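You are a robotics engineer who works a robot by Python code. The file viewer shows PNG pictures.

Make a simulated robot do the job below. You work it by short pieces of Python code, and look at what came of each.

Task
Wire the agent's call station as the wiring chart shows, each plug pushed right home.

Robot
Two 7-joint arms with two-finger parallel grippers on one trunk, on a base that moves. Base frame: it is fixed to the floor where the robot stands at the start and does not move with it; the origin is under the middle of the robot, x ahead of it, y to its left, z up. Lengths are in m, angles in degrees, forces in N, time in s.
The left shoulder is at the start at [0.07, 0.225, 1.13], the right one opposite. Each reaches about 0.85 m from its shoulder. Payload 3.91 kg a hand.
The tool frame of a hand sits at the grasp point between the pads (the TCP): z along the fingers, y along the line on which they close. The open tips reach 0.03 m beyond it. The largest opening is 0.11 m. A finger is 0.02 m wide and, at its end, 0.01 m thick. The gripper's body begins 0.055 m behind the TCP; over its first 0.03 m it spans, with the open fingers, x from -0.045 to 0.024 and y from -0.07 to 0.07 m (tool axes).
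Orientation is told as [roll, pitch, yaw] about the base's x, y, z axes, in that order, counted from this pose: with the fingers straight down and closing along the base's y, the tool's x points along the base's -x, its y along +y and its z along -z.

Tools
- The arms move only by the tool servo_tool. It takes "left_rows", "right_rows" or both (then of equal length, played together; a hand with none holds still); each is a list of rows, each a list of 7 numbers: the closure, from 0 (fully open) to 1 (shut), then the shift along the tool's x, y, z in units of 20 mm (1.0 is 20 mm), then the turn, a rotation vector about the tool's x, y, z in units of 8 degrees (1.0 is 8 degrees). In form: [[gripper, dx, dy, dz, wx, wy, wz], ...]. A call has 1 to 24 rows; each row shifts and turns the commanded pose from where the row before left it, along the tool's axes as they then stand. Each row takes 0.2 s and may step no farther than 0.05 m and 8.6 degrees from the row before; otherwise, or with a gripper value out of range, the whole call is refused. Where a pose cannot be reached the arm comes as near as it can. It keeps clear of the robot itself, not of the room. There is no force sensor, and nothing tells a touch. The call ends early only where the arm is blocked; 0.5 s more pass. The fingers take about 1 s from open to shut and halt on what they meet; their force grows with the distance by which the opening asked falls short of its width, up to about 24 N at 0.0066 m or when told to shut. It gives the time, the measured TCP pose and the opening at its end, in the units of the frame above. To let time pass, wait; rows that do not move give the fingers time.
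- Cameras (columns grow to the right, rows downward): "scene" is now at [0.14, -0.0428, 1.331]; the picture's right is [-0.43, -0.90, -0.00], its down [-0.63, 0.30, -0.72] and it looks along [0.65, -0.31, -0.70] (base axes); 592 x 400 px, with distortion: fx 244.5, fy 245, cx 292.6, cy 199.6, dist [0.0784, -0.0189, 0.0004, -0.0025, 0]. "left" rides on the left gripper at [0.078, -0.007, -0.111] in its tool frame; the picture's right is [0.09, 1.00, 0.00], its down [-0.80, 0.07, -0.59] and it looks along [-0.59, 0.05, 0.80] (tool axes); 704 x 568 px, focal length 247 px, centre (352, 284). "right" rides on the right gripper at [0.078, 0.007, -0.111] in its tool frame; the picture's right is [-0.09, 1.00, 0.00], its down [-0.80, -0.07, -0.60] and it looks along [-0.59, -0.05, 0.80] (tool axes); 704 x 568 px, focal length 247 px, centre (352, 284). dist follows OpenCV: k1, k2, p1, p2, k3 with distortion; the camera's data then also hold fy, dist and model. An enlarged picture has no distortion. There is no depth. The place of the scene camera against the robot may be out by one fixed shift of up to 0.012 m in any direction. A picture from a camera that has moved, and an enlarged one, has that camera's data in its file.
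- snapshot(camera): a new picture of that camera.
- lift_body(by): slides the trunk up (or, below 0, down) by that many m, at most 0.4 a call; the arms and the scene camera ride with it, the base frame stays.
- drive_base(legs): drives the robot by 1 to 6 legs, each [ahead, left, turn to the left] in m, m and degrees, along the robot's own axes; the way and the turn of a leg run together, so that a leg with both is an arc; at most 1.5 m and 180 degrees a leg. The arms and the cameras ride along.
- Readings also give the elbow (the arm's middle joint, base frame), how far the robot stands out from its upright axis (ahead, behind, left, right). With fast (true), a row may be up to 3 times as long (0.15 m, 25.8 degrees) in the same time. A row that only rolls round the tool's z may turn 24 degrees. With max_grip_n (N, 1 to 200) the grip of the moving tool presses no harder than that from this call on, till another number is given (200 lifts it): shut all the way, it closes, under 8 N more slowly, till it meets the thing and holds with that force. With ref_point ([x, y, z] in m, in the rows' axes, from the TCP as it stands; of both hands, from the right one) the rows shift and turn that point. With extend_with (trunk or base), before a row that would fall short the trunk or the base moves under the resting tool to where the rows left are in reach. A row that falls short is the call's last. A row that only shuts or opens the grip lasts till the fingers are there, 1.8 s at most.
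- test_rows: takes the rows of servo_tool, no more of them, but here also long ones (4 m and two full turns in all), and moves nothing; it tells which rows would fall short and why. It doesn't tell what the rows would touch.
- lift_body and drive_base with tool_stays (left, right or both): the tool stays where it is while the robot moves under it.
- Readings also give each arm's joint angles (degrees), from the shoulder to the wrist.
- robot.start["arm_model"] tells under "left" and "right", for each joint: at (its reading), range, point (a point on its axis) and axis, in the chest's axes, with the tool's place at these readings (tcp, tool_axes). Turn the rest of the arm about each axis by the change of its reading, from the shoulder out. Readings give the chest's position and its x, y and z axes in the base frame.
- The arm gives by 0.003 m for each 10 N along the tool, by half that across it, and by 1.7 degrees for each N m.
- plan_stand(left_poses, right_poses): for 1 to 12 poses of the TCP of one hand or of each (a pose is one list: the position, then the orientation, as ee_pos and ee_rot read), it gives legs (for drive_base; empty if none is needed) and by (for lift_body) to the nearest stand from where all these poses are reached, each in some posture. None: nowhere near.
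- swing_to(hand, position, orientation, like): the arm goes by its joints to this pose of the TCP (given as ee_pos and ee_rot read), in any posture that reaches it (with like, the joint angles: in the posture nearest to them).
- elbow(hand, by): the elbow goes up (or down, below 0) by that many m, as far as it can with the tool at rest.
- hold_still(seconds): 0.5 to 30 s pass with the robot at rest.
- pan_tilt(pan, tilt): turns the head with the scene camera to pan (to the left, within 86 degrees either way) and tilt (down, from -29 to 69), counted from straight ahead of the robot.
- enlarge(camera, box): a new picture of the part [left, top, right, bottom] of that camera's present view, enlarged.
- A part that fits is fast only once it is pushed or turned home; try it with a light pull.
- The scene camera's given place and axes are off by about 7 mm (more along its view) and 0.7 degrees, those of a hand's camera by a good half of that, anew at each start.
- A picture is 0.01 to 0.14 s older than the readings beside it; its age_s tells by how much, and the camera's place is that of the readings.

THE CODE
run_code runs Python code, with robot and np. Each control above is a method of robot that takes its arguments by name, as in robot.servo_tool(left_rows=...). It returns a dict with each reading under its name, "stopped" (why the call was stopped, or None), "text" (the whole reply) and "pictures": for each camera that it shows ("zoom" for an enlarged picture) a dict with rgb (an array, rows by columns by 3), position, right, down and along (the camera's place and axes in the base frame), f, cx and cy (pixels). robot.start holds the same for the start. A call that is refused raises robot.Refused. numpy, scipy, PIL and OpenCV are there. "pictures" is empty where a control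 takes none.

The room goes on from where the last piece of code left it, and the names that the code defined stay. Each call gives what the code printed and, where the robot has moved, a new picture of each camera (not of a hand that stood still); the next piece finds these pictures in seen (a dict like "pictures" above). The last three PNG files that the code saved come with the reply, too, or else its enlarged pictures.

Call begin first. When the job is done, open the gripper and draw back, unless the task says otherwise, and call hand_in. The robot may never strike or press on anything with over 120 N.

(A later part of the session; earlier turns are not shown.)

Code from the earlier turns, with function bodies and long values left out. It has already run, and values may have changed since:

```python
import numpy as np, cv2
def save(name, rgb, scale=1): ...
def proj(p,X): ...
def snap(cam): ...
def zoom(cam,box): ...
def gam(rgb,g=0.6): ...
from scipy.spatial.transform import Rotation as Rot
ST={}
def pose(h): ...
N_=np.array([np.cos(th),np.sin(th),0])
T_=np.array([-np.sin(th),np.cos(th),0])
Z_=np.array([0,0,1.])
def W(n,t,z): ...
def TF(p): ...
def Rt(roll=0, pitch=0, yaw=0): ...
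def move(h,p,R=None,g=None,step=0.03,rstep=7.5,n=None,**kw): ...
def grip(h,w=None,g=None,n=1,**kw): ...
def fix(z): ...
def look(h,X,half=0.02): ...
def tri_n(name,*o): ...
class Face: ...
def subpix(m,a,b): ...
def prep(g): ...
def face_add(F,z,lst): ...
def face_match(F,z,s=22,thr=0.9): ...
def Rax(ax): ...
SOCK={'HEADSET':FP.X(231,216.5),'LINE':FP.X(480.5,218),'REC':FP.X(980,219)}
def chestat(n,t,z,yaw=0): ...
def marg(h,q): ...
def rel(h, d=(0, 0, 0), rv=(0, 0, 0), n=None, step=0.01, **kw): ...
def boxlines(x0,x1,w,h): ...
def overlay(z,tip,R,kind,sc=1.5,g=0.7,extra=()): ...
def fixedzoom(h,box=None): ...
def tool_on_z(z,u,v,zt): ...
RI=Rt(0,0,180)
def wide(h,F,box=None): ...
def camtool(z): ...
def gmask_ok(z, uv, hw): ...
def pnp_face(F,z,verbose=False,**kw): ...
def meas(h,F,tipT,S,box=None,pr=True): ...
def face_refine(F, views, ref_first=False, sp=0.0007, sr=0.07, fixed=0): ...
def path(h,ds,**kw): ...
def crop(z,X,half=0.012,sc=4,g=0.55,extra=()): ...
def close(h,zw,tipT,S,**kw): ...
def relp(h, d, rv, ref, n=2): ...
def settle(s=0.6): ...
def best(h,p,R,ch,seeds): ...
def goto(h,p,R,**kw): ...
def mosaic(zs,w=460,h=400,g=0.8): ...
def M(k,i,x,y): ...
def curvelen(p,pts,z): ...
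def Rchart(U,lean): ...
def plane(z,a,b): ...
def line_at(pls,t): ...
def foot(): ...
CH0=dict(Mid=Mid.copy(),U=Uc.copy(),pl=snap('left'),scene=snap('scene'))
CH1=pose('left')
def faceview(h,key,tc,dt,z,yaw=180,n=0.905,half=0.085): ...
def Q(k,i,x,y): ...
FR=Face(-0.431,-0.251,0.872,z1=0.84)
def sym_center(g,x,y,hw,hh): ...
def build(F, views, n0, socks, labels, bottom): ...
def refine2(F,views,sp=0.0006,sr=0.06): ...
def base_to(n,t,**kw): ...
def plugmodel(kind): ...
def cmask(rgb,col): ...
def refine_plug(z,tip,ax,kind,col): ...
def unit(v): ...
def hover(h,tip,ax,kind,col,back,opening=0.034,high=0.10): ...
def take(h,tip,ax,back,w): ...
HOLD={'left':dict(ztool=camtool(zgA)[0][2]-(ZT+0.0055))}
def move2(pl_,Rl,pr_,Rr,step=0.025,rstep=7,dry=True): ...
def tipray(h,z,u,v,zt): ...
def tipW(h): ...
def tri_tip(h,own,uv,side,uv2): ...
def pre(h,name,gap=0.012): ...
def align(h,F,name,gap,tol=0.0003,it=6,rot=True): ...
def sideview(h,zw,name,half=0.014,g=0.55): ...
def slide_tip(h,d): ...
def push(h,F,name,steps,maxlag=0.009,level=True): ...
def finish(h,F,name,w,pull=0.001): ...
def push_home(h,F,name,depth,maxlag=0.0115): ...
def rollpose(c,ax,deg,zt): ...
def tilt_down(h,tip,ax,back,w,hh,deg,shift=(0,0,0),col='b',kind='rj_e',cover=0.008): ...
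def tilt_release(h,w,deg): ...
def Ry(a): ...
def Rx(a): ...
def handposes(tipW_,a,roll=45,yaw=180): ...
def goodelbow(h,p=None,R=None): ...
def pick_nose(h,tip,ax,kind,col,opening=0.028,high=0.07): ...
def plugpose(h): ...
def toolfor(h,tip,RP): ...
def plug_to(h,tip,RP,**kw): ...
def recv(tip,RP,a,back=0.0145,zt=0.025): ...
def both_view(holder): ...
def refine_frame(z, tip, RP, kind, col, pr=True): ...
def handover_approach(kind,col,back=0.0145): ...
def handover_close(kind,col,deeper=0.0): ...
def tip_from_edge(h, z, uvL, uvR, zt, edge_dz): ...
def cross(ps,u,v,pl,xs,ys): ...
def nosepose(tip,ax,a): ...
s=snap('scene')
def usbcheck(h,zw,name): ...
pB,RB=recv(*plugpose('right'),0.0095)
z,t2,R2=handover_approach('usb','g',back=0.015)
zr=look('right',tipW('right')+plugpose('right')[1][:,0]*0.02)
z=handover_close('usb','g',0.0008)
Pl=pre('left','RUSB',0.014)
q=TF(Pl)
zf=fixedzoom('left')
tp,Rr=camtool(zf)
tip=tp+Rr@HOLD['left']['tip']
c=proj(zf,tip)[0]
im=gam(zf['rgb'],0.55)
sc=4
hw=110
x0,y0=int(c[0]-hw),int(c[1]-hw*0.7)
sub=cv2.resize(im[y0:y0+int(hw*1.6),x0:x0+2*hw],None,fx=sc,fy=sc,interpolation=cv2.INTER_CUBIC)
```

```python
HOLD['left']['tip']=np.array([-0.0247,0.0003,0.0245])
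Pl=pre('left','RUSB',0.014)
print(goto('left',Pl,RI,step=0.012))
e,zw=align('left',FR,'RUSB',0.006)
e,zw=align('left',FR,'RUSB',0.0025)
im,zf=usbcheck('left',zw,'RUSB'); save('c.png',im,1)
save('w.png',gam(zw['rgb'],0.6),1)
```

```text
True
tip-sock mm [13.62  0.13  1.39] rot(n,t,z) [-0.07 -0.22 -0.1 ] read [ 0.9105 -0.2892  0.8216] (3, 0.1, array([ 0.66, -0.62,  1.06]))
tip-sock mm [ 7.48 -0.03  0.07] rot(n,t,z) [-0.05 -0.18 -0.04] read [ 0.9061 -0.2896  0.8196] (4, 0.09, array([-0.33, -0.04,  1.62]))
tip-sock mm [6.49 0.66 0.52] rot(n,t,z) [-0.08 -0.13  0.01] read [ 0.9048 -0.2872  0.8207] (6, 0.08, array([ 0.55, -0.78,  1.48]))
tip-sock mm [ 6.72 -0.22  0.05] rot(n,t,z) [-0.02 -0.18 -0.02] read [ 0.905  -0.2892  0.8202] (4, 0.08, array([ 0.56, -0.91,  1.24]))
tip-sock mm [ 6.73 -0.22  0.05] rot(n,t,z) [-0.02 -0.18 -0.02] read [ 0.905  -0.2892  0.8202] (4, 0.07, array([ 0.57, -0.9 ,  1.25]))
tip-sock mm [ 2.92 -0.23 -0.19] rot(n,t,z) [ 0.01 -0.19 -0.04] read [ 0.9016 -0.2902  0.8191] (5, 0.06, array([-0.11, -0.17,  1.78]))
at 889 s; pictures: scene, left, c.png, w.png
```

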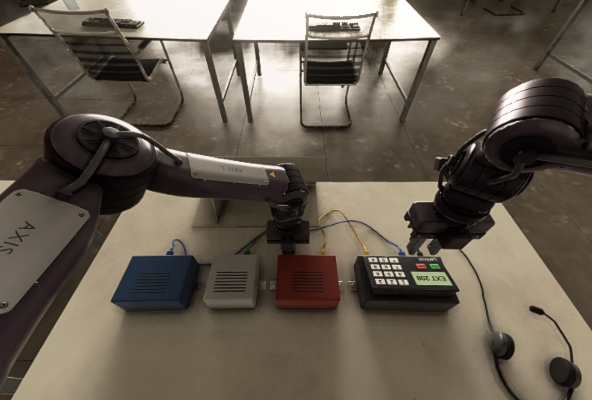

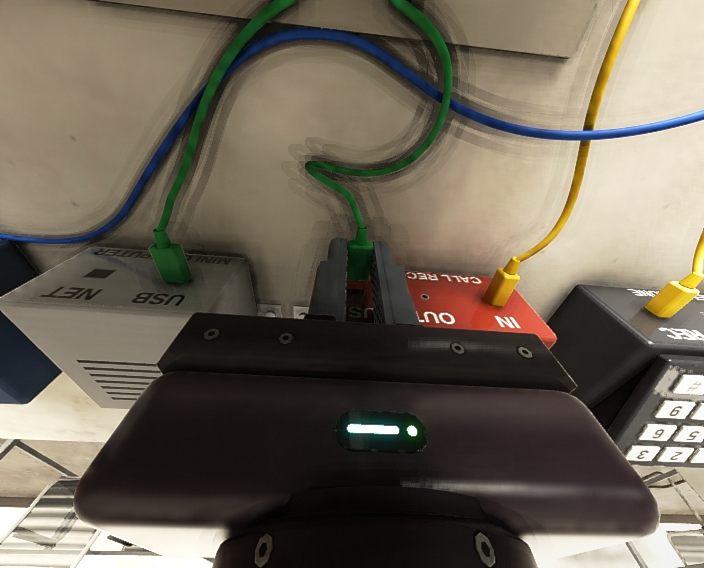

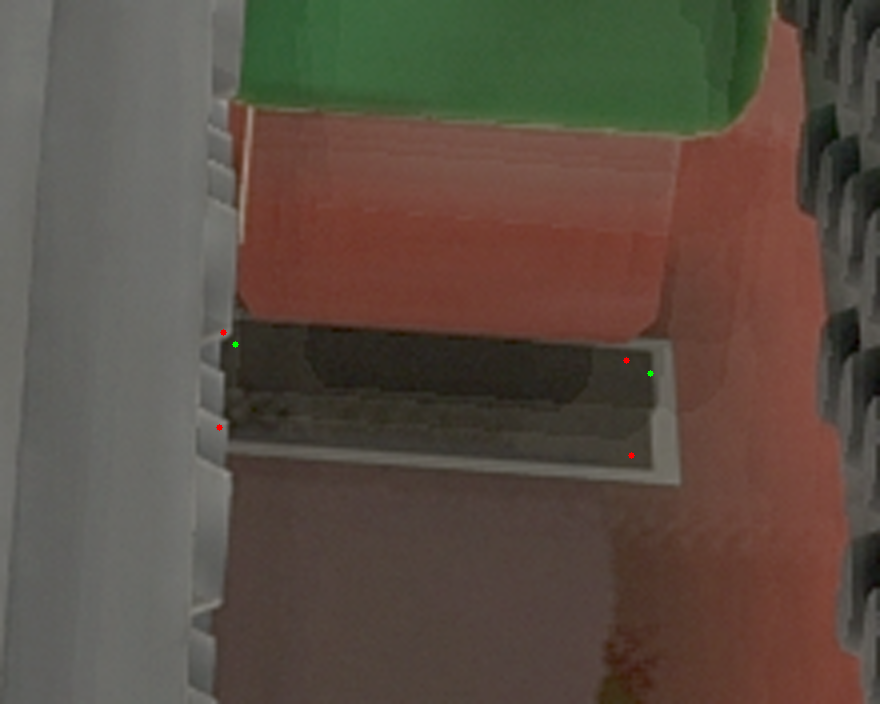

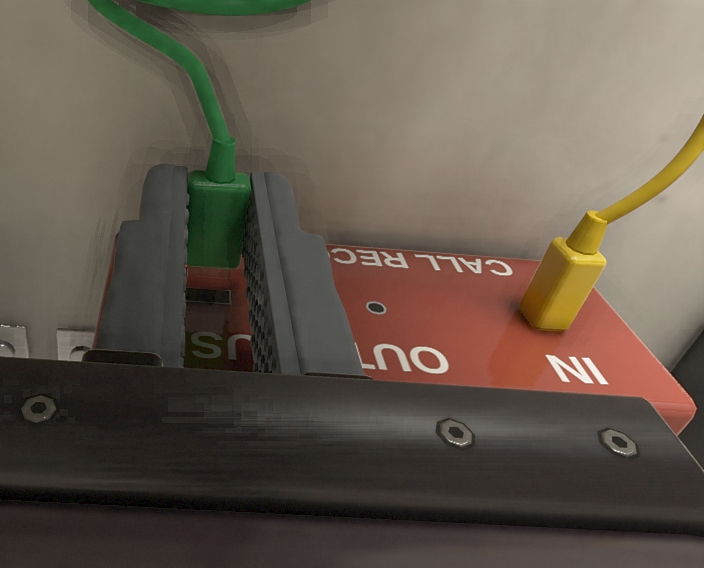

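```python
HOLD['left'].pop('cmd',None)
e,zw=push('left',FR,'RUSB',[0.0017,0.0017,0.0017,0.0017],maxlag=0.0022)
im,zf=usbcheck('left',zw,'RUSB'); save('c.png',im,1)
```

```text
cmd 1.2 tip [ 1.16 -0.06  0.05] lag -0.1 rot [-0.04 -0.18 -0.03] w 0.0151 (5, 0.08)
cmd -0.5 tip [0.29 0.   0.32] lag 0.8 rot [-0.01 -0.19 -0.05] w 0.0151 (5, 0.08)
cmd -2.2 tip [-1.91 -0.07 -0.59] lag 0.3 rot [-0.08 -0.25  0.05] w 0.0151 (9, 0.09)
cmd -3.9 tip [-2.61  0.04 -0.45] lag 1.3 rot [-0.1  -0.32  0.09] w 0.0151 (9, 0.07)
at 894 s; pictures: scene, left, c.png
```

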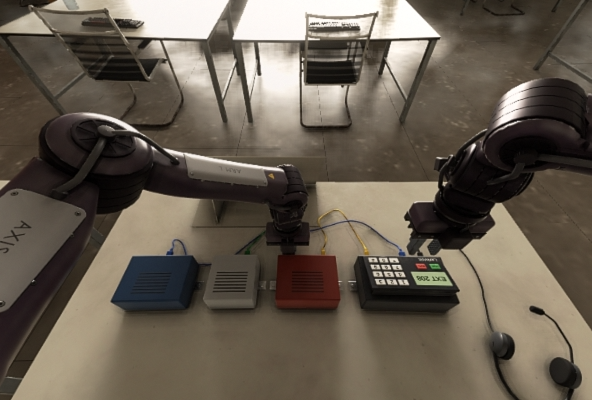

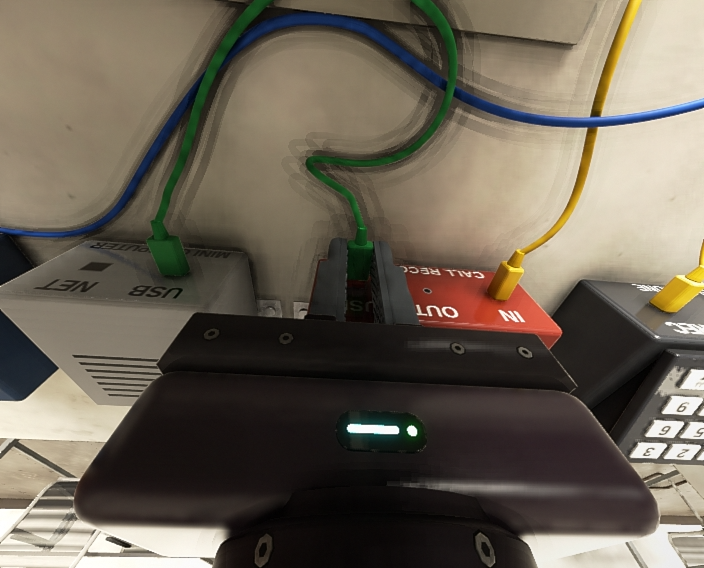

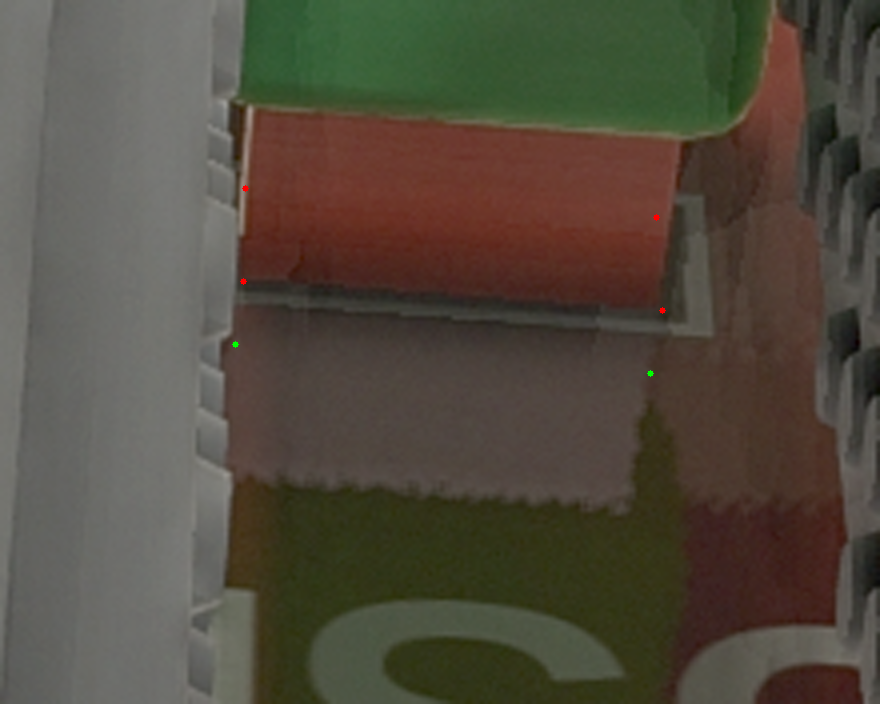

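```python
e,zw=push_home('left',FR,'RUSB',0.0096)
im,zf=usbcheck('left',zw,'RUSB'); save('c.png',im,1)
```

```text
cmd -6.9 tip [-3.93 -0.11 -0.56] lag 2.9 rot [-0.18 -0.66  0.2 ] w 0.0151 (8, 0.07)
cmd -9.9 tip [-4.74 -0.1  -0.43] lag 5.1 rot [-0.15 -0.44  0.36] w 0.0151 (8, 0.09)
cmd -11.7 tip [-5.3  -0.09 -0.48] lag 6.4 rot [-0.21 -0.57  0.43] w 0.0151 (9, 0.07)
cmd -13.5 tip [-8.91 -0.13 -0.54] lag 4.6 rot [-0.2  -0.42  0.41] w 0.0151 (10, 0.09)
cmd -15.3 tip [-9.54 -0.08 -0.44] lag 5.7 rot [-0.2  -0.45  0.37] w 0.0151 (10, 0.07)
cmd -17.1 tip [-9.62 -0.12 -0.51] lag 7.5 rot [-0.23 -0.7   0.39] w 0.0151 (10, 0.09)
at 902 s; pictures: scene, left, c.png
```

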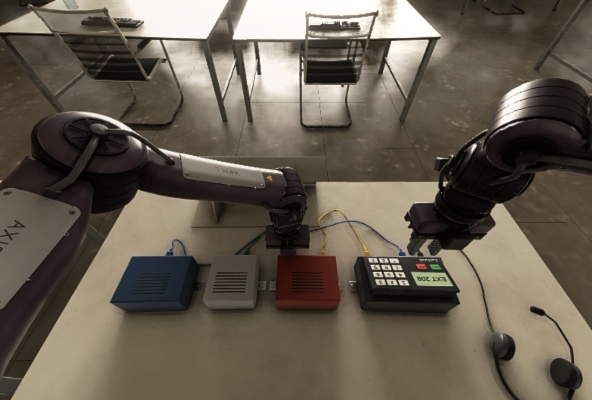

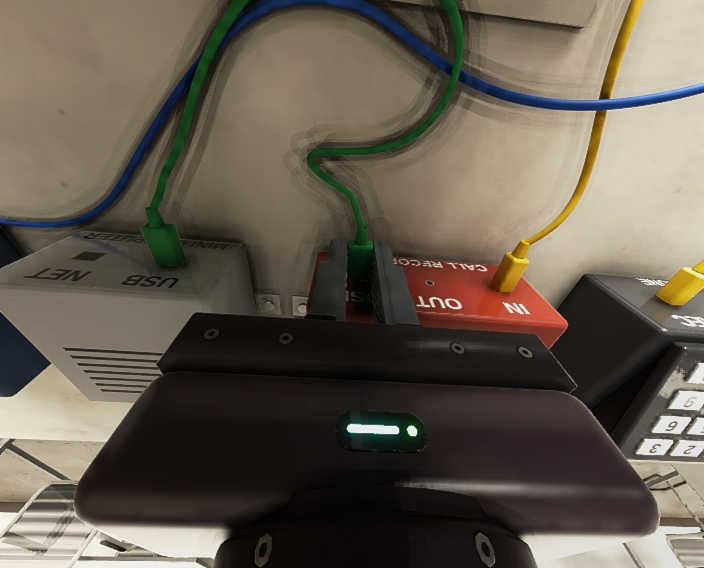

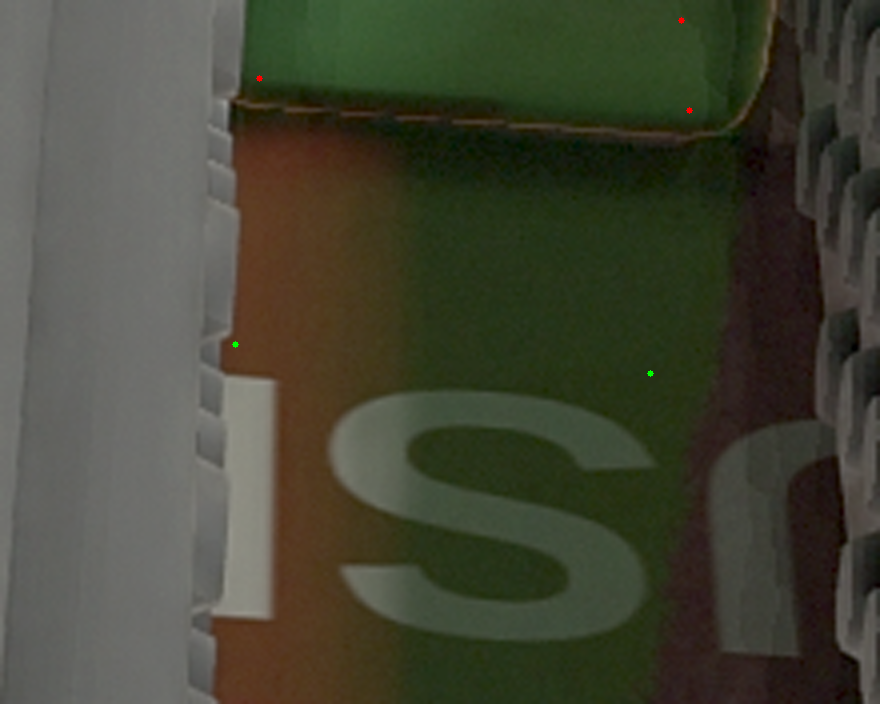

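```python
print(finish('left',FR,'RUSB',0.016))
zl=look('left',SOCK['RUSB']+N_*0.01)
save('l.png',gam(zl['rgb'],0.6),1)
print(goto('left',W(0.90,-0.22,0.97),RI,step=0.02))
print(CH0); print(TF(CH1[0]),CH1[1])
```

```text
tip-sock mm [-9.64 -0.11 -0.49] rot(n,t,z) [-0.13 -0.19  0.24] read [ 0.8885 -0.2898  0.8207] (10, 0.11, array([0.03, 0.44, 0.72]))
tip-sock mm [-9.56 -0.07 -0.4 ] rot(n,t,z) [-0.12  0.    0.21] read [ 0.8886 -0.2898  0.8207] (10, 0.11, array([0.17, 0.37, 0.67]))
tip-sock mm [-9.67 -0.14 -0.53] rot(n,t,z) [-0.17 -0.44  0.34] read [ 0.8884 -0.2897  0.8208] (10, 0.08, array([-0.35,  0.05,  0.48]))
True
move err left [ 0.0008 -0.      0.0024] 0.28
True
{'Mid': array([ 0.9097, -0.3498,  1.0231]), 'U': array([0.2928, 0.9562, 0.    ]), 'pl': {'position': array([ 0.8846, -0.2594,  1.1057]), 'right': array([ 0.8544, -0.168 ,  0.4918]), 'down': array([-0.4549, -0.6993,  0.5514]), 'along': array([ 0.2513, -0.6948, -0.6739]), 'f': 247.4, 'cx': 352.0, 'cy': 284.0, 'age_s': 0.043, 'rgb': array([[[ 80,  74,  63],
        [ 80,  75,  63],
        [ 80,  76,  63],
        ...,
        [115, 110,  94],
        [116, 110,  94],
        [118, 111,  96]],

       [[ 81,  75,  64],
        [ 83,  78,  66],
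        [ 81,  76,  63],
        ...,
        [111, 106,  92],
        [109, 104,  90],
        [120, 114, 101]],

       [[ 74,  69,  58],
        [ 82,  77,  64],
        [ 82,  77,  64],
        ...,
        [ 56,  51,  39],
        [ 52,  47,  36],
        [ 53,  49,  38]],

       ...,

       [[121, 109,  89],
        [118, 106,  86],
        [117, 105,  86],
        ...,
        [199, 190, 175],
        [199, 190, 175],
        [199, 190, 174]],

       [[119, 107,  85],
        [116, 104,  84],
        [116, 103,  84],
        ...,
        [198, 189, 175],
        [200, 191, 176],
        [201, 192, 176]],

       [[118, 107,  85],
        [119, 107,  87],
        [120, 108,  89],
        ...,
        [201, 192, 178],
        [201, 192, 178],
        [201, 192, 178]]], shape=(568, 704, 3), dtype=uint8)}, 'scene': {'position': array([ 0.4927, -0.3808,  1.448 ]), 'right': array([-0.1868, -0.9824, -0.0008]), 'down': array([-0.7555,  0.1442, -0.6391]), 'along': array([ 0.628 , -0.1188, -0.7691]), 'f': 244.5, 'cx': 292.6, 'cy': 199.6, 'fy': 245.0, 'dist': array([ 0.0784, -0.0189,  0.0004, -0.0025,  0.    ]), 'model': 'radial', 'age_s': 0.029, 'rgb': array([[[ 40,  36,  27],
        [ 40,  35,  26],
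        [ 41,  36,  27],
        ...,
        [ 55,  51,  42],
        [ 58,  53,  43],
        [ 62,  56,  47]],

       [[ 41,  37,  28],
        [ 42,  37,  28],
        [ 43,  37,  29],
        ...,
        [ 61,  56,  47],
        [ 57,  51,  42],
        [ 56,  50,  41]],

       [[ 41,  35,  27],
        [ 41,  35,  27],
        [ 40,  34,  26],
        ...,
        [ 65,  58,  49],
        [ 66,  59,  50],
        [ 69,  62,  53]],

       ...,

       [[ 83,  76,  64],
        [ 87,  80,  68],
        [ 89,  81,  70],
        ...,
        [130, 116,  97],
        [139, 125, 105],
        [145, 131, 110]],

       [[ 60,  51,  39],
        [ 60,  52,  39],
        [ 61,  53,  40],
        ...,
        [128, 115,  96],
        [139, 124, 104],
        [144, 129, 109]],

       [[ 59,  50,  36],
        [ 57,  49,  36],
        [ 56,  48,  35],
        ...,
        [129, 116,  97],
        [139, 125, 105],
        [141, 126, 106]]], shape=(400, 592, 3), dtype=uint8)}}
[ 1.0575 -0.1768  1.0102] [[ 0.1857  0.8499  0.4931]
 [ 0.9826 -0.1615 -0.0916]
 [ 0.0017  0.5015 -0.8652]]
at 912 s; pictures: scene, left, l.png
```

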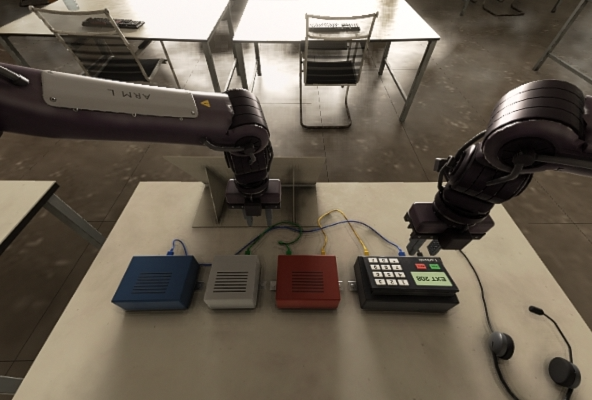

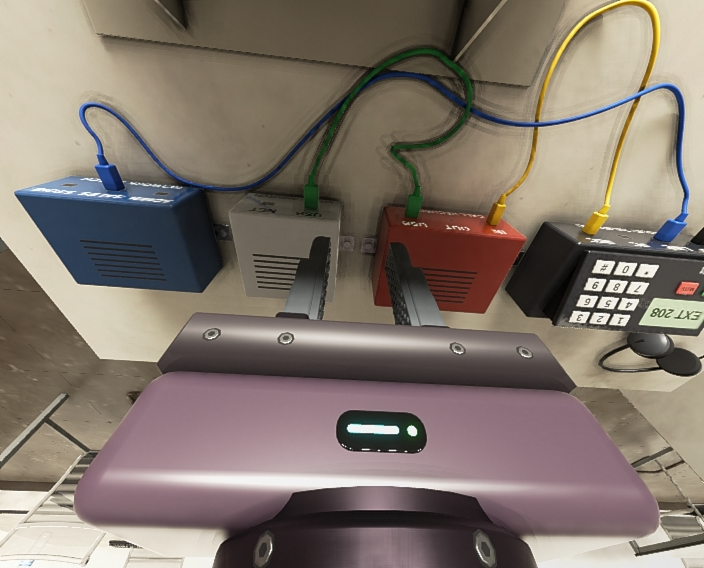

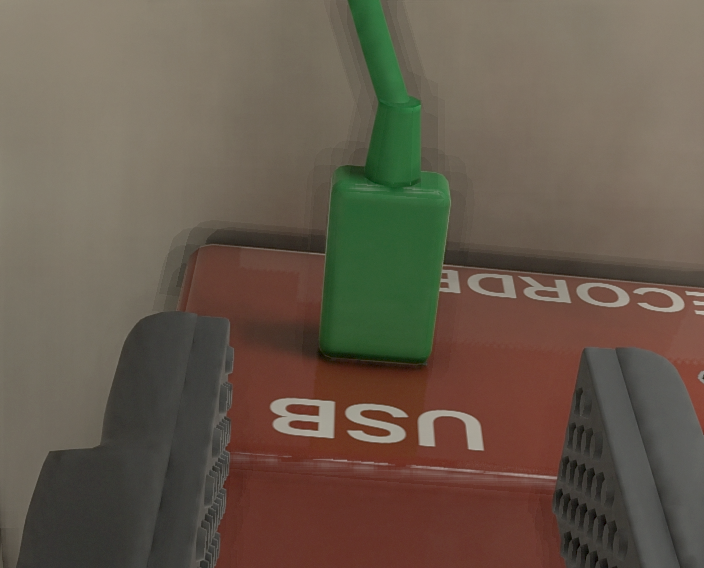

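```python
def topmap(z,n0=0.85,n1=1.22,t0=-0.55,t1=0.10,res=0.0006,zz=0.765,g=0.7):
    ns=np.arange(n1,n0,-res); ts=np.arange(t1,t0,-res)
    TT,NN=np.meshgrid(ts,ns); X=NN[...,None]*N_+TT[...,None]*T_+zz*Z_
    uv=proj(z,X.reshape(-1,3)).reshape(*NN.shape,2).astype(np.float32)
    im=cv2.remap(gam(z['rgb'],g),uv[...,0],uv[...,1],cv2.INTER_CUBIC)
    f=lambda n,t:(int(round((t1-t)/res)),int(round((n1-n)/res)))
    for n in np.arange(0.85,n1,0.05): cv2.line(im,f(n,t1),f(n,t1-0.01),(255,255,0),1); cv2.putText(im,'%.2f'%n,f(n,t1-0.012),0,0.4,(255,255,0),1)
    for t in np.arange(-0.5,t1,0.1): cv2.line(im,f(n0,t),f(n0+0.01,t),(255,255,0),1); cv2.putText(im,'%.1f'%t,f(n0+0.012,t),0,0.4,(255,255,0),1)
    return im,f
print(goto('left',W(0.86,-0.20,0.95),Rt(0,0,180)@Ry(25) if False else RI,step=0.02))
p,R=pose('left')
# lean the hand so that its camera looks ahead, under the panel
R2=Rot.from_rotvec(-T_*np.radians(25)).as_matrix()@RI
print(TF(R2[:,2]))
print(goto('left',W(0.88,-0.20,0.93),R2,step=0.02))
zl=fix(snap('left')); print(TF(zl['position']))
im,f=topmap(zl); save('m.png',im,1)
im0,f=topmap(CH0['scene']); save('m0.png',im0,1)
s=snap('scene'); im1,f=topmap(s); save('m1.png',im1,1); print(TF(s['position']),TF(CH0['scene']['position']))
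```

```text
move err left [-0.0015  0.0017  0.0003] 0.45
True
[ 0.4226  0.     -0.9063]
move err left [ 0.0007  0.001  -0.0023] 0.1
True
Traceback (most recent call last):
  File "code126", line 17, in <module>
    zl=fix(snap('left')); print(TF(zl['position']))
  File "code26", line 22, in fix
    p,R=basepose(z); dt,dR=DC[z['hand']]; p=p+R@dt; R=R@dR
        ~~~~~~~~^^^
  File "code26", line 3, in basepose
    tp,R=z['tcp']; t,Rc=CT[z['hand']]
         ~^^^^^^^
KeyError: 'tcp'
at 916 s; pictures: scene, left
```

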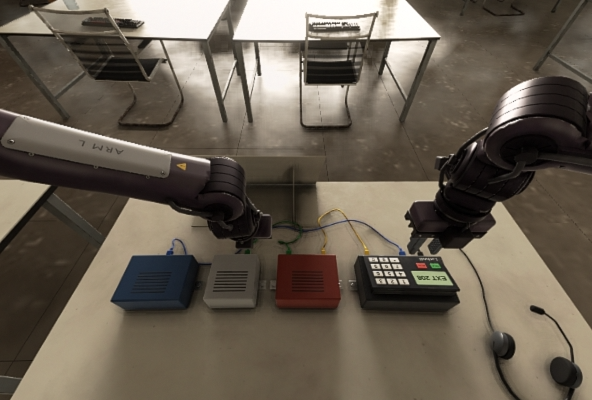

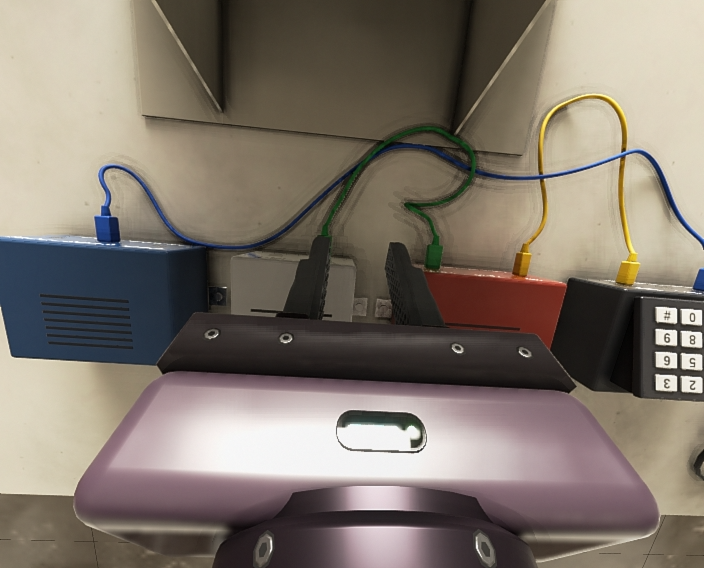

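```python
zl=snap('left'); print(TF(zl['position']))
im,f=topmap(zl); save('m.png',im,1)
im0,f=topmap(CH0['scene']); save('m0.png',im0,1)
s=snap('scene'); im1,f=topmap(s); save('m1.png',im1,1); print(TF(s['position']),TF(CH0['scene']['position']))
```

```text
[ 0.9048 -0.1937  1.0606]
[ 0.5466 -0.3019  1.448 ] [ 0.5543 -0.2837  1.448 ]
at 916 s; pictures: m.png, m0.png, m1.png
```

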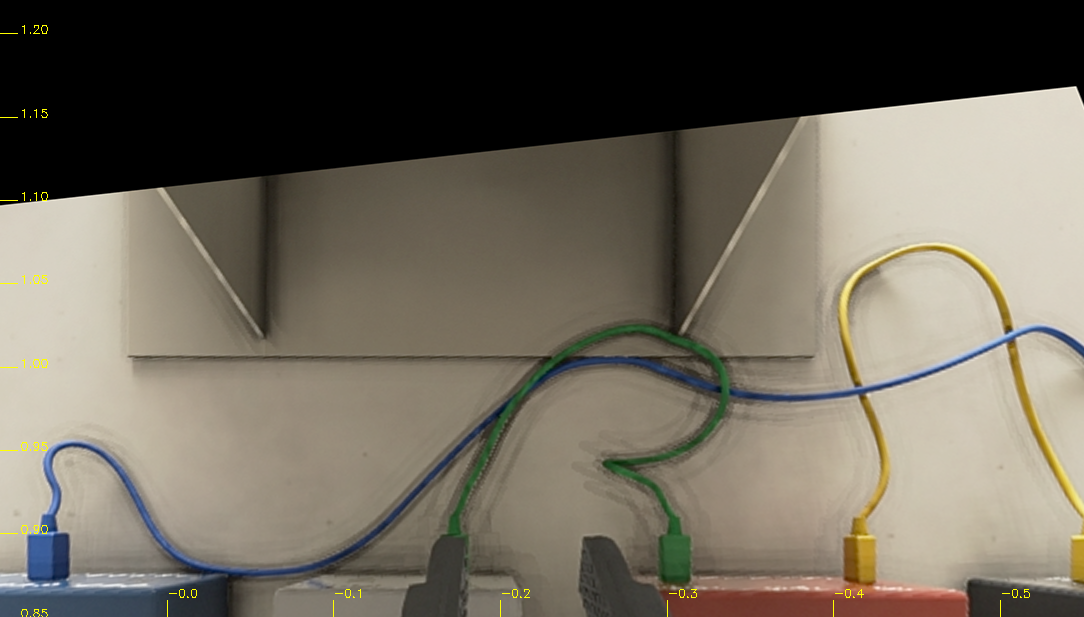

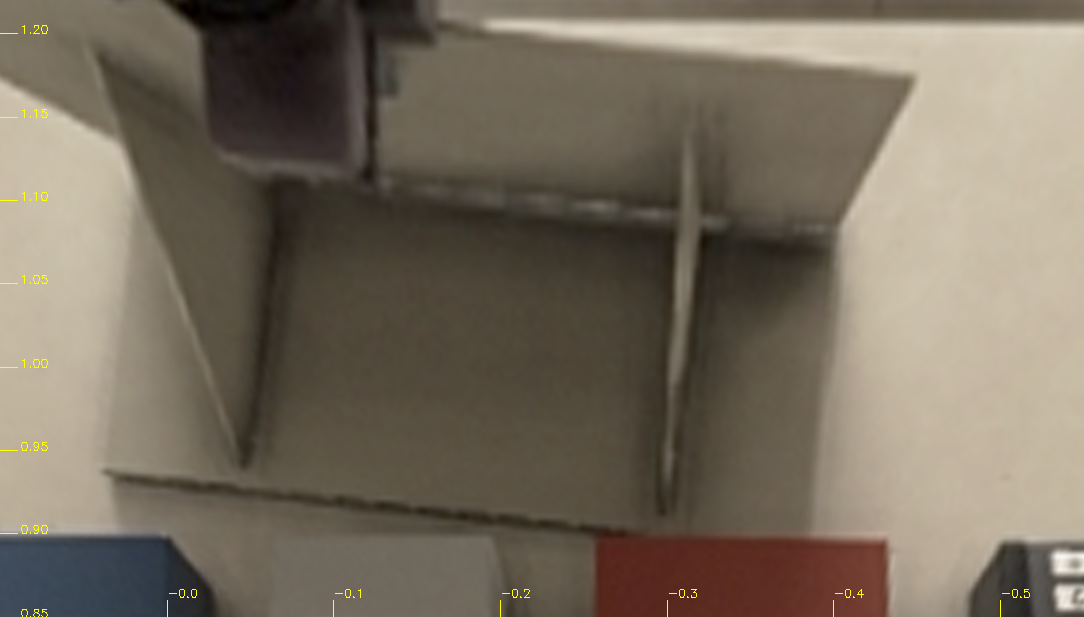

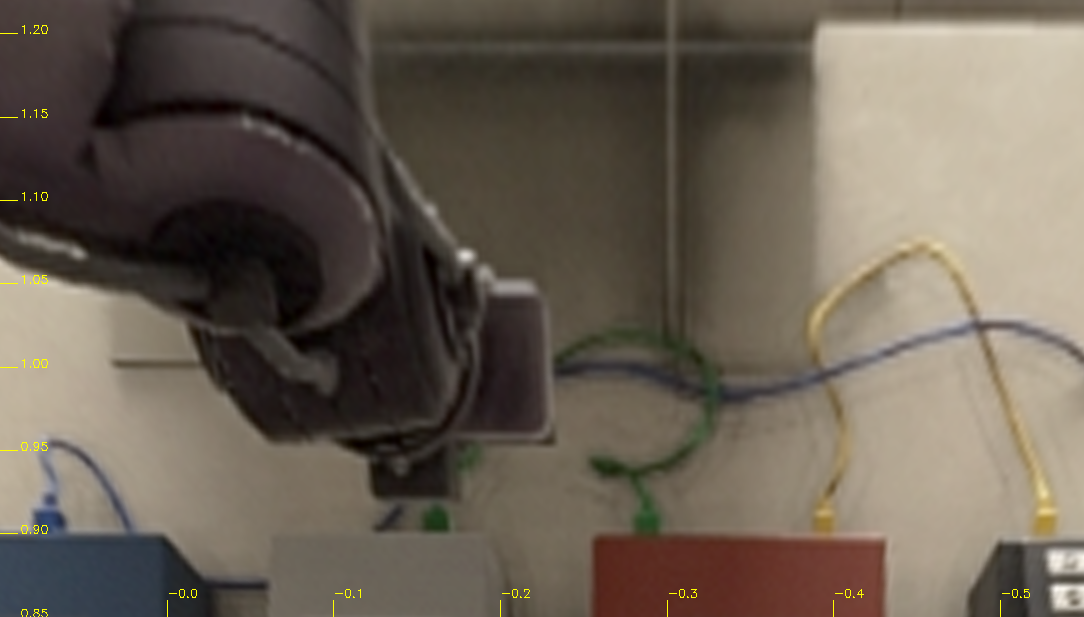

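```python
Rw=Rot.from_rotvec(-T_*np.radians(25)).as_matrix()@RI
print(goto('left',W(0.84,-0.17,1.02),RI,step=0.03))
print(goto('right',W(0.83,-0.50,0.96),Rw,step=0.03))
grip('left',0.04)
print(goto('left',W(0.84,-0.17,1.12),Rt(0,0,230),step=0.03))
pc,Rc=CH1
print(goto('left',pc-0.09*Rc[:,2],Rc,step=0.025))
print(ST['left_joint angles'])
```

```text
move err left [-0.0011 -0.0017  0.0004] 0.24
True
True
move err left [-0.0021  0.001   0.0023] 0.47
True
move err left [-0.0003 -0.0023 -0.0005] 0.14
True
[121.0, 26.9, -120.8, 95.5, -59.6, -2.0, 67.8]
at 926 s; pictures: scene, right, left
```

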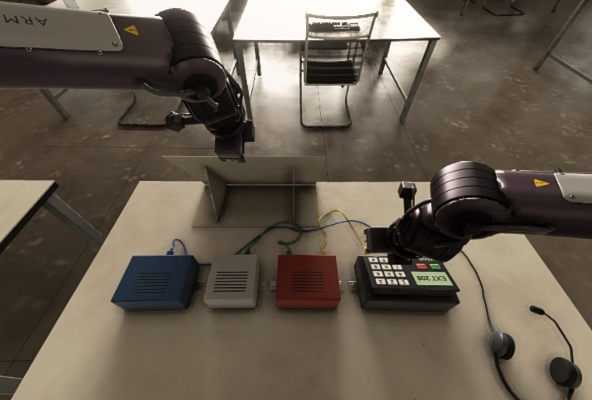

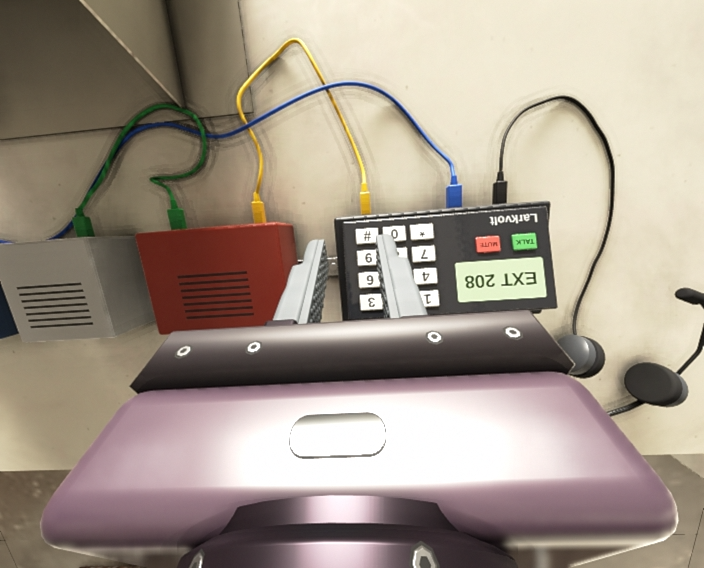

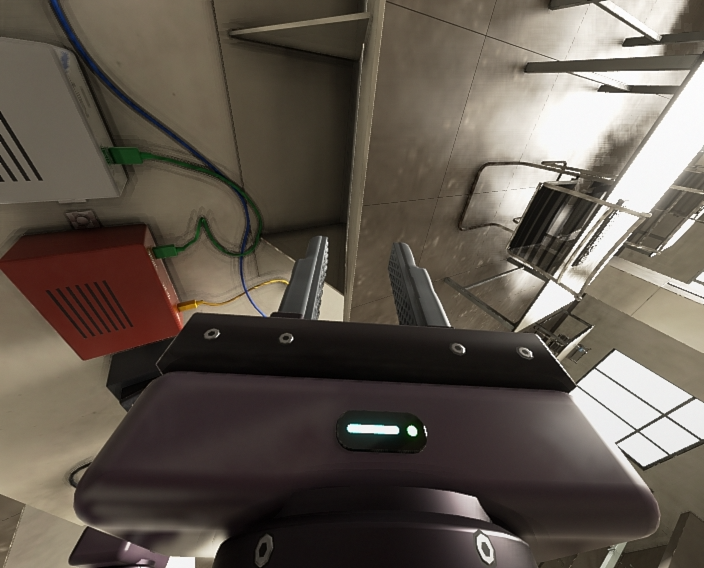

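```python
print(goto('left',pc-0.04*Rc[:,2],Rc,step=0.012))
print(goto('left',pc,Rc,step=0.008))
z=zoom('left',[250,180,470,357]) if True else None
tp,R=pose('left')
im=gam(z['rgb'],0.7).copy()
for zz in (-0.012,0,0.03):
  for xx in (-0.01,0.01):
    u=proj(z,tp+R@np.array([xx,0,zz]))[0]; cv2.circle(im,tuple(int(v) for v in u),3,(255,0,0),-1)
save('z.png',im,1); print(TF(tp),ST['left_ee_rot'])
```

```text
move err left [0.0018 0.0015 0.0001] 0.32
True
True
[ 1.0567 -0.1757  1.0095] [30.2, 0.1, -101.1]
at 930 s; pictures: scene, left, z.png
```

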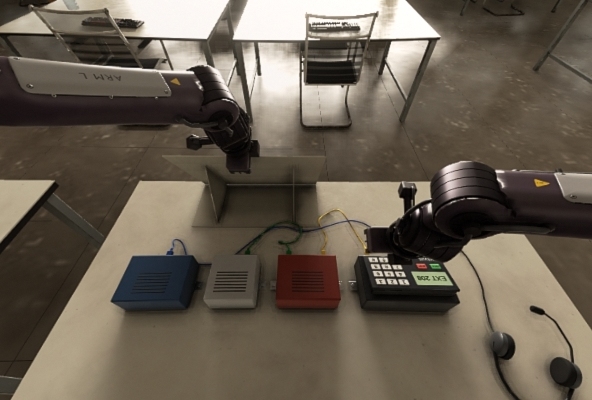

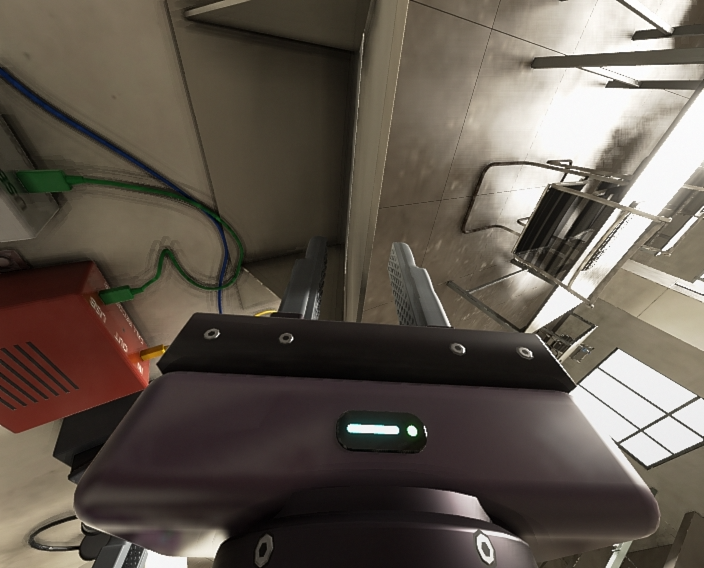

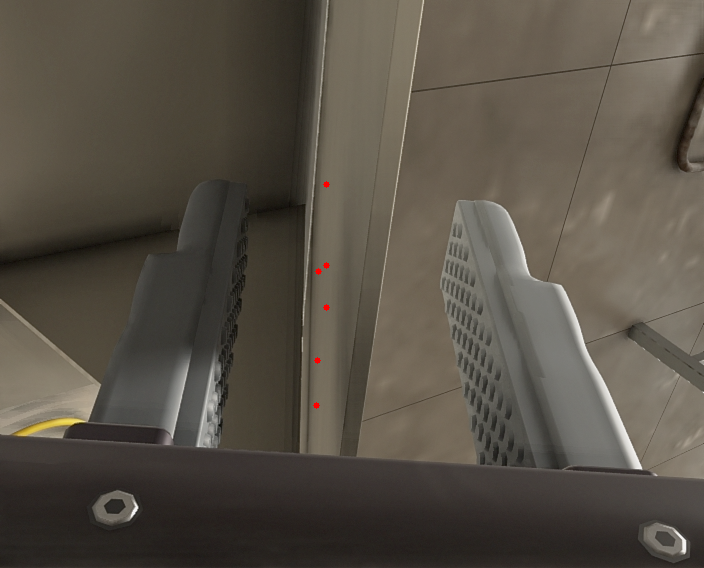

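```python
rel('left',Rc[:,1]*0.001,n=2); settle()
grip('left',0.012); print(grip('left',g=1.0)); settle(); print(ST['left_gripper_width'])
pg,Rg=pose('left'); print(TF(pg),ST['left_ee_rot'])
def standpose(s,dn=-0.058,dt=0.004,rot=-4.0,lift=0.002):
    Rz=Rot.from_rotvec(Z_*np.radians(rot*s)).as_matrix()
    return pg+(N_*dn+T_*dt)*s+Z_*lift, Rz@Rg
move('left',*standpose(0),step=0.001); settle(); print(TF(pose('left')[0]),ST['left_ee_rot'])
move('left',*standpose(0.35),step=0.003); settle(); print(TF(pose('left')[0]),ST['left_ee_rot'])
zr=zoom('right',[40,10,340,252]); save('z.png',gam(zr['rgb'],0.7),1)
```

```text
0.0026
0.0026
[ 1.0577 -0.1765  1.0105] [30.0, -0.1, -101.1]
[ 1.0577 -0.1759  1.0114] [29.9, 0.1, -101.1]
[ 1.0365 -0.1752  1.0137] [30.4, 0.1, -102.6]
at 937 s; pictures: scene, left, z.png
```

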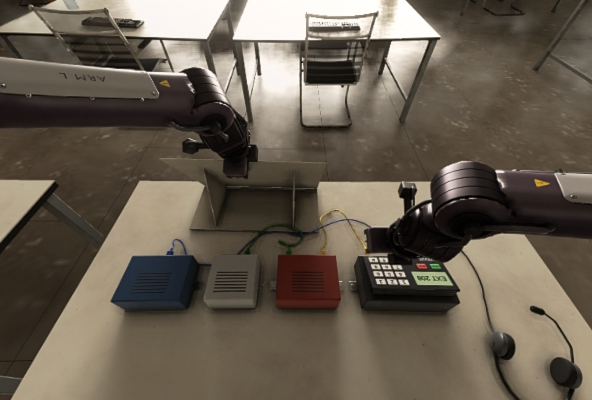

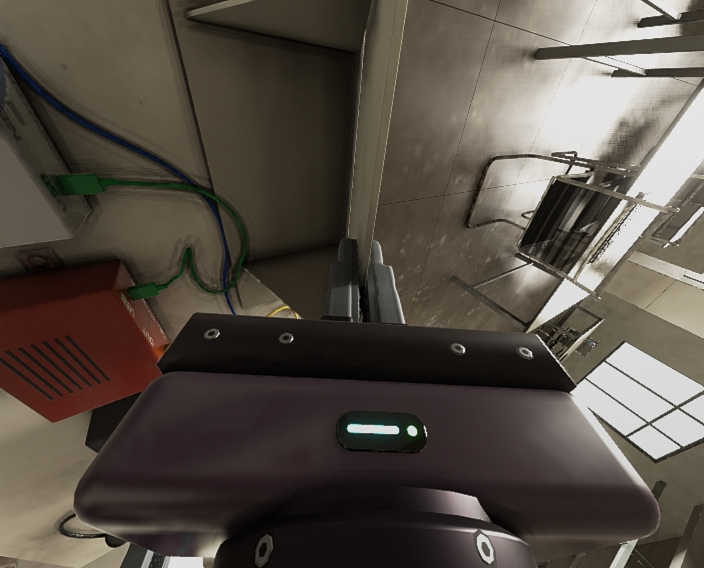

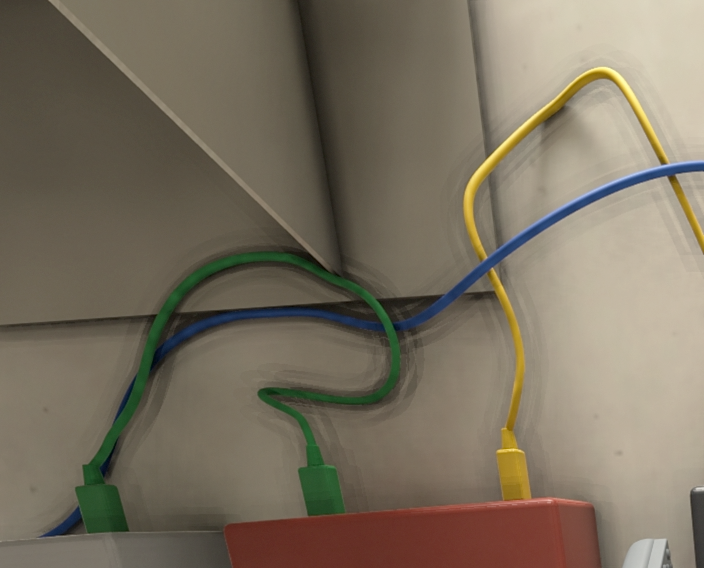

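```python
move('left',*standpose(0.7,lift=0.001),step=0.003); settle(); print(TF(pose('left')[0]),ST['left_ee_rot'])
zr=zoom('right',[40,10,340,252]); save('z.png',gam(zr['rgb'],0.7),1)
```

```text
[ 1.0185 -0.175   1.0114] [29.9, 0.0, -103.9]
at 940 s; pictures: scene, left, z.png
```

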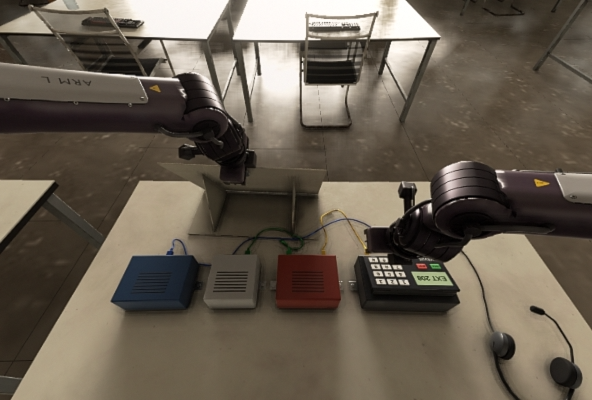

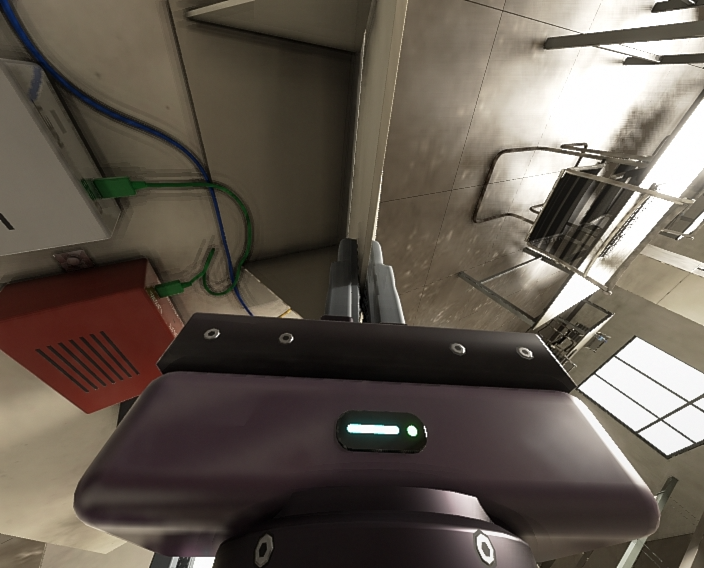

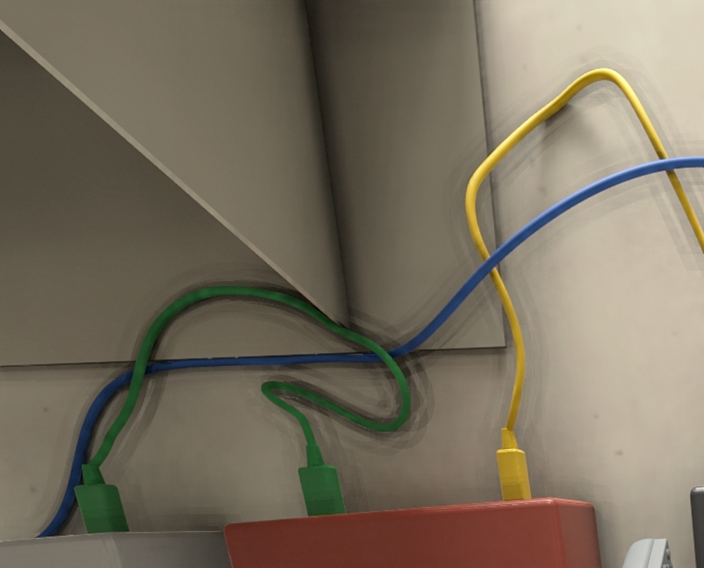

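```python
move('left',*standpose(1.0,lift=0.001),step=0.003); settle(); print(TF(pose('left')[0]),ST['left_ee_rot'])
zr=zoom('right',[40,10,340,252]); save('z.png',gam(zr['rgb'],0.7),1)
s=snap('scene'); im1,f=topmap(s)
for n,t in [(0.938,0.037),(1.082,-0.403),(0.941,-0.046),(0.912,-0.298),(0.893,-0.379)]: cv2.circle(im1,f(n,t),4,(255,0,0),-1)
save('m1.png',im1,1)
```

```text
move err left [-0.0014  0.0002 -0.0023] 0.32
[ 0.9983 -0.1722  1.009 ] [30.0, 0.0, -104.8]
at 942 s; pictures: scene, left, z.png, m1.png
```

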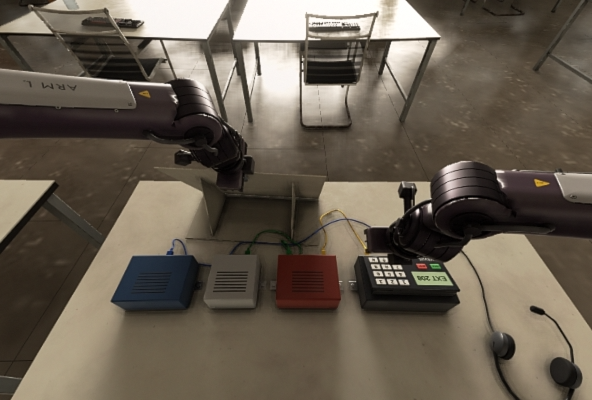

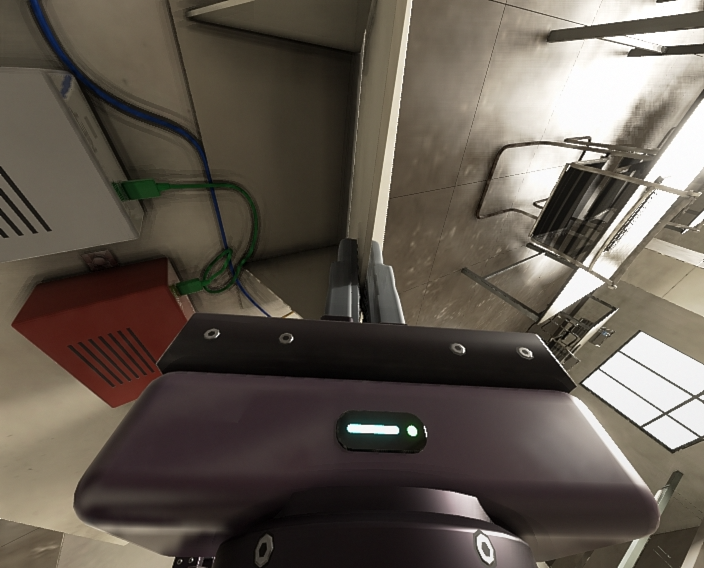

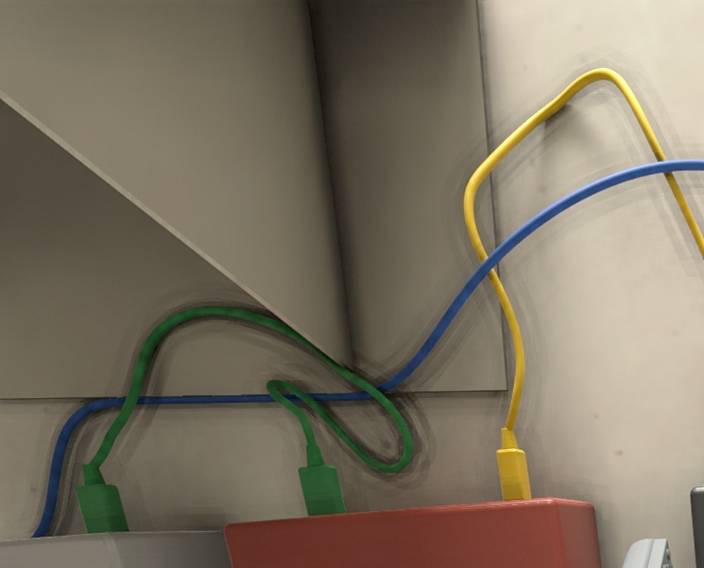

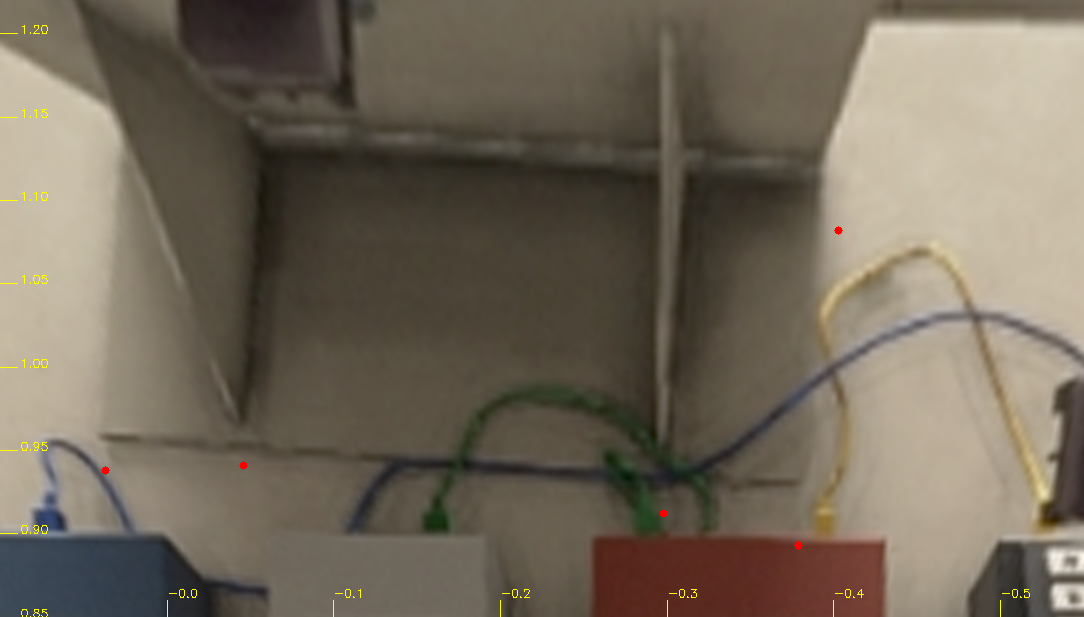

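```python
move('left',*standpose(1.0,lift=0.0025),step=0.002); settle()
move('left',*standpose(1.0,dn=-0.061,rot=-5.3,lift=0.002),step=0.001,rstep=0.4); settle(); print(TF(pose('left')[0]),ST['left_ee_rot'])
p,R=pose('left'); rel('left',Z_*(pg[2]-p[2]),n=2); settle(); print(TF(pose('left')[0]),ST['left_ee_rot'])
grip('left',0.012); grip('left',0.04); settle()
p,R=pose('left'); print(goto('left',p-0.09*R[:,2],R,step=0.012))
zr=zoom('right',[40,10,340,252]); save('z.png',gam(zr['rgb'],0.7),1)
s=snap('scene'); im1,f=topmap(s)
for n,t in [(0.938,0.037),(1.082,-0.403),(0.941,-0.046),(0.912,-0.298),(0.893,-0.379)]: cv2.circle(im1,f(n,t),4,(255,0,0),-1)
save('m1.png',im1,1)
```

```text
move err left [0.0009 0.0001 0.002 ] 0.17
[ 0.9978 -0.1725  1.0145] [30.1, -0.2, -106.3]
[ 0.9976 -0.1728  1.0114] [30.1, -0.2, -106.3]
True
at 952 s; pictures: scene, left, z.png, m1.png
```

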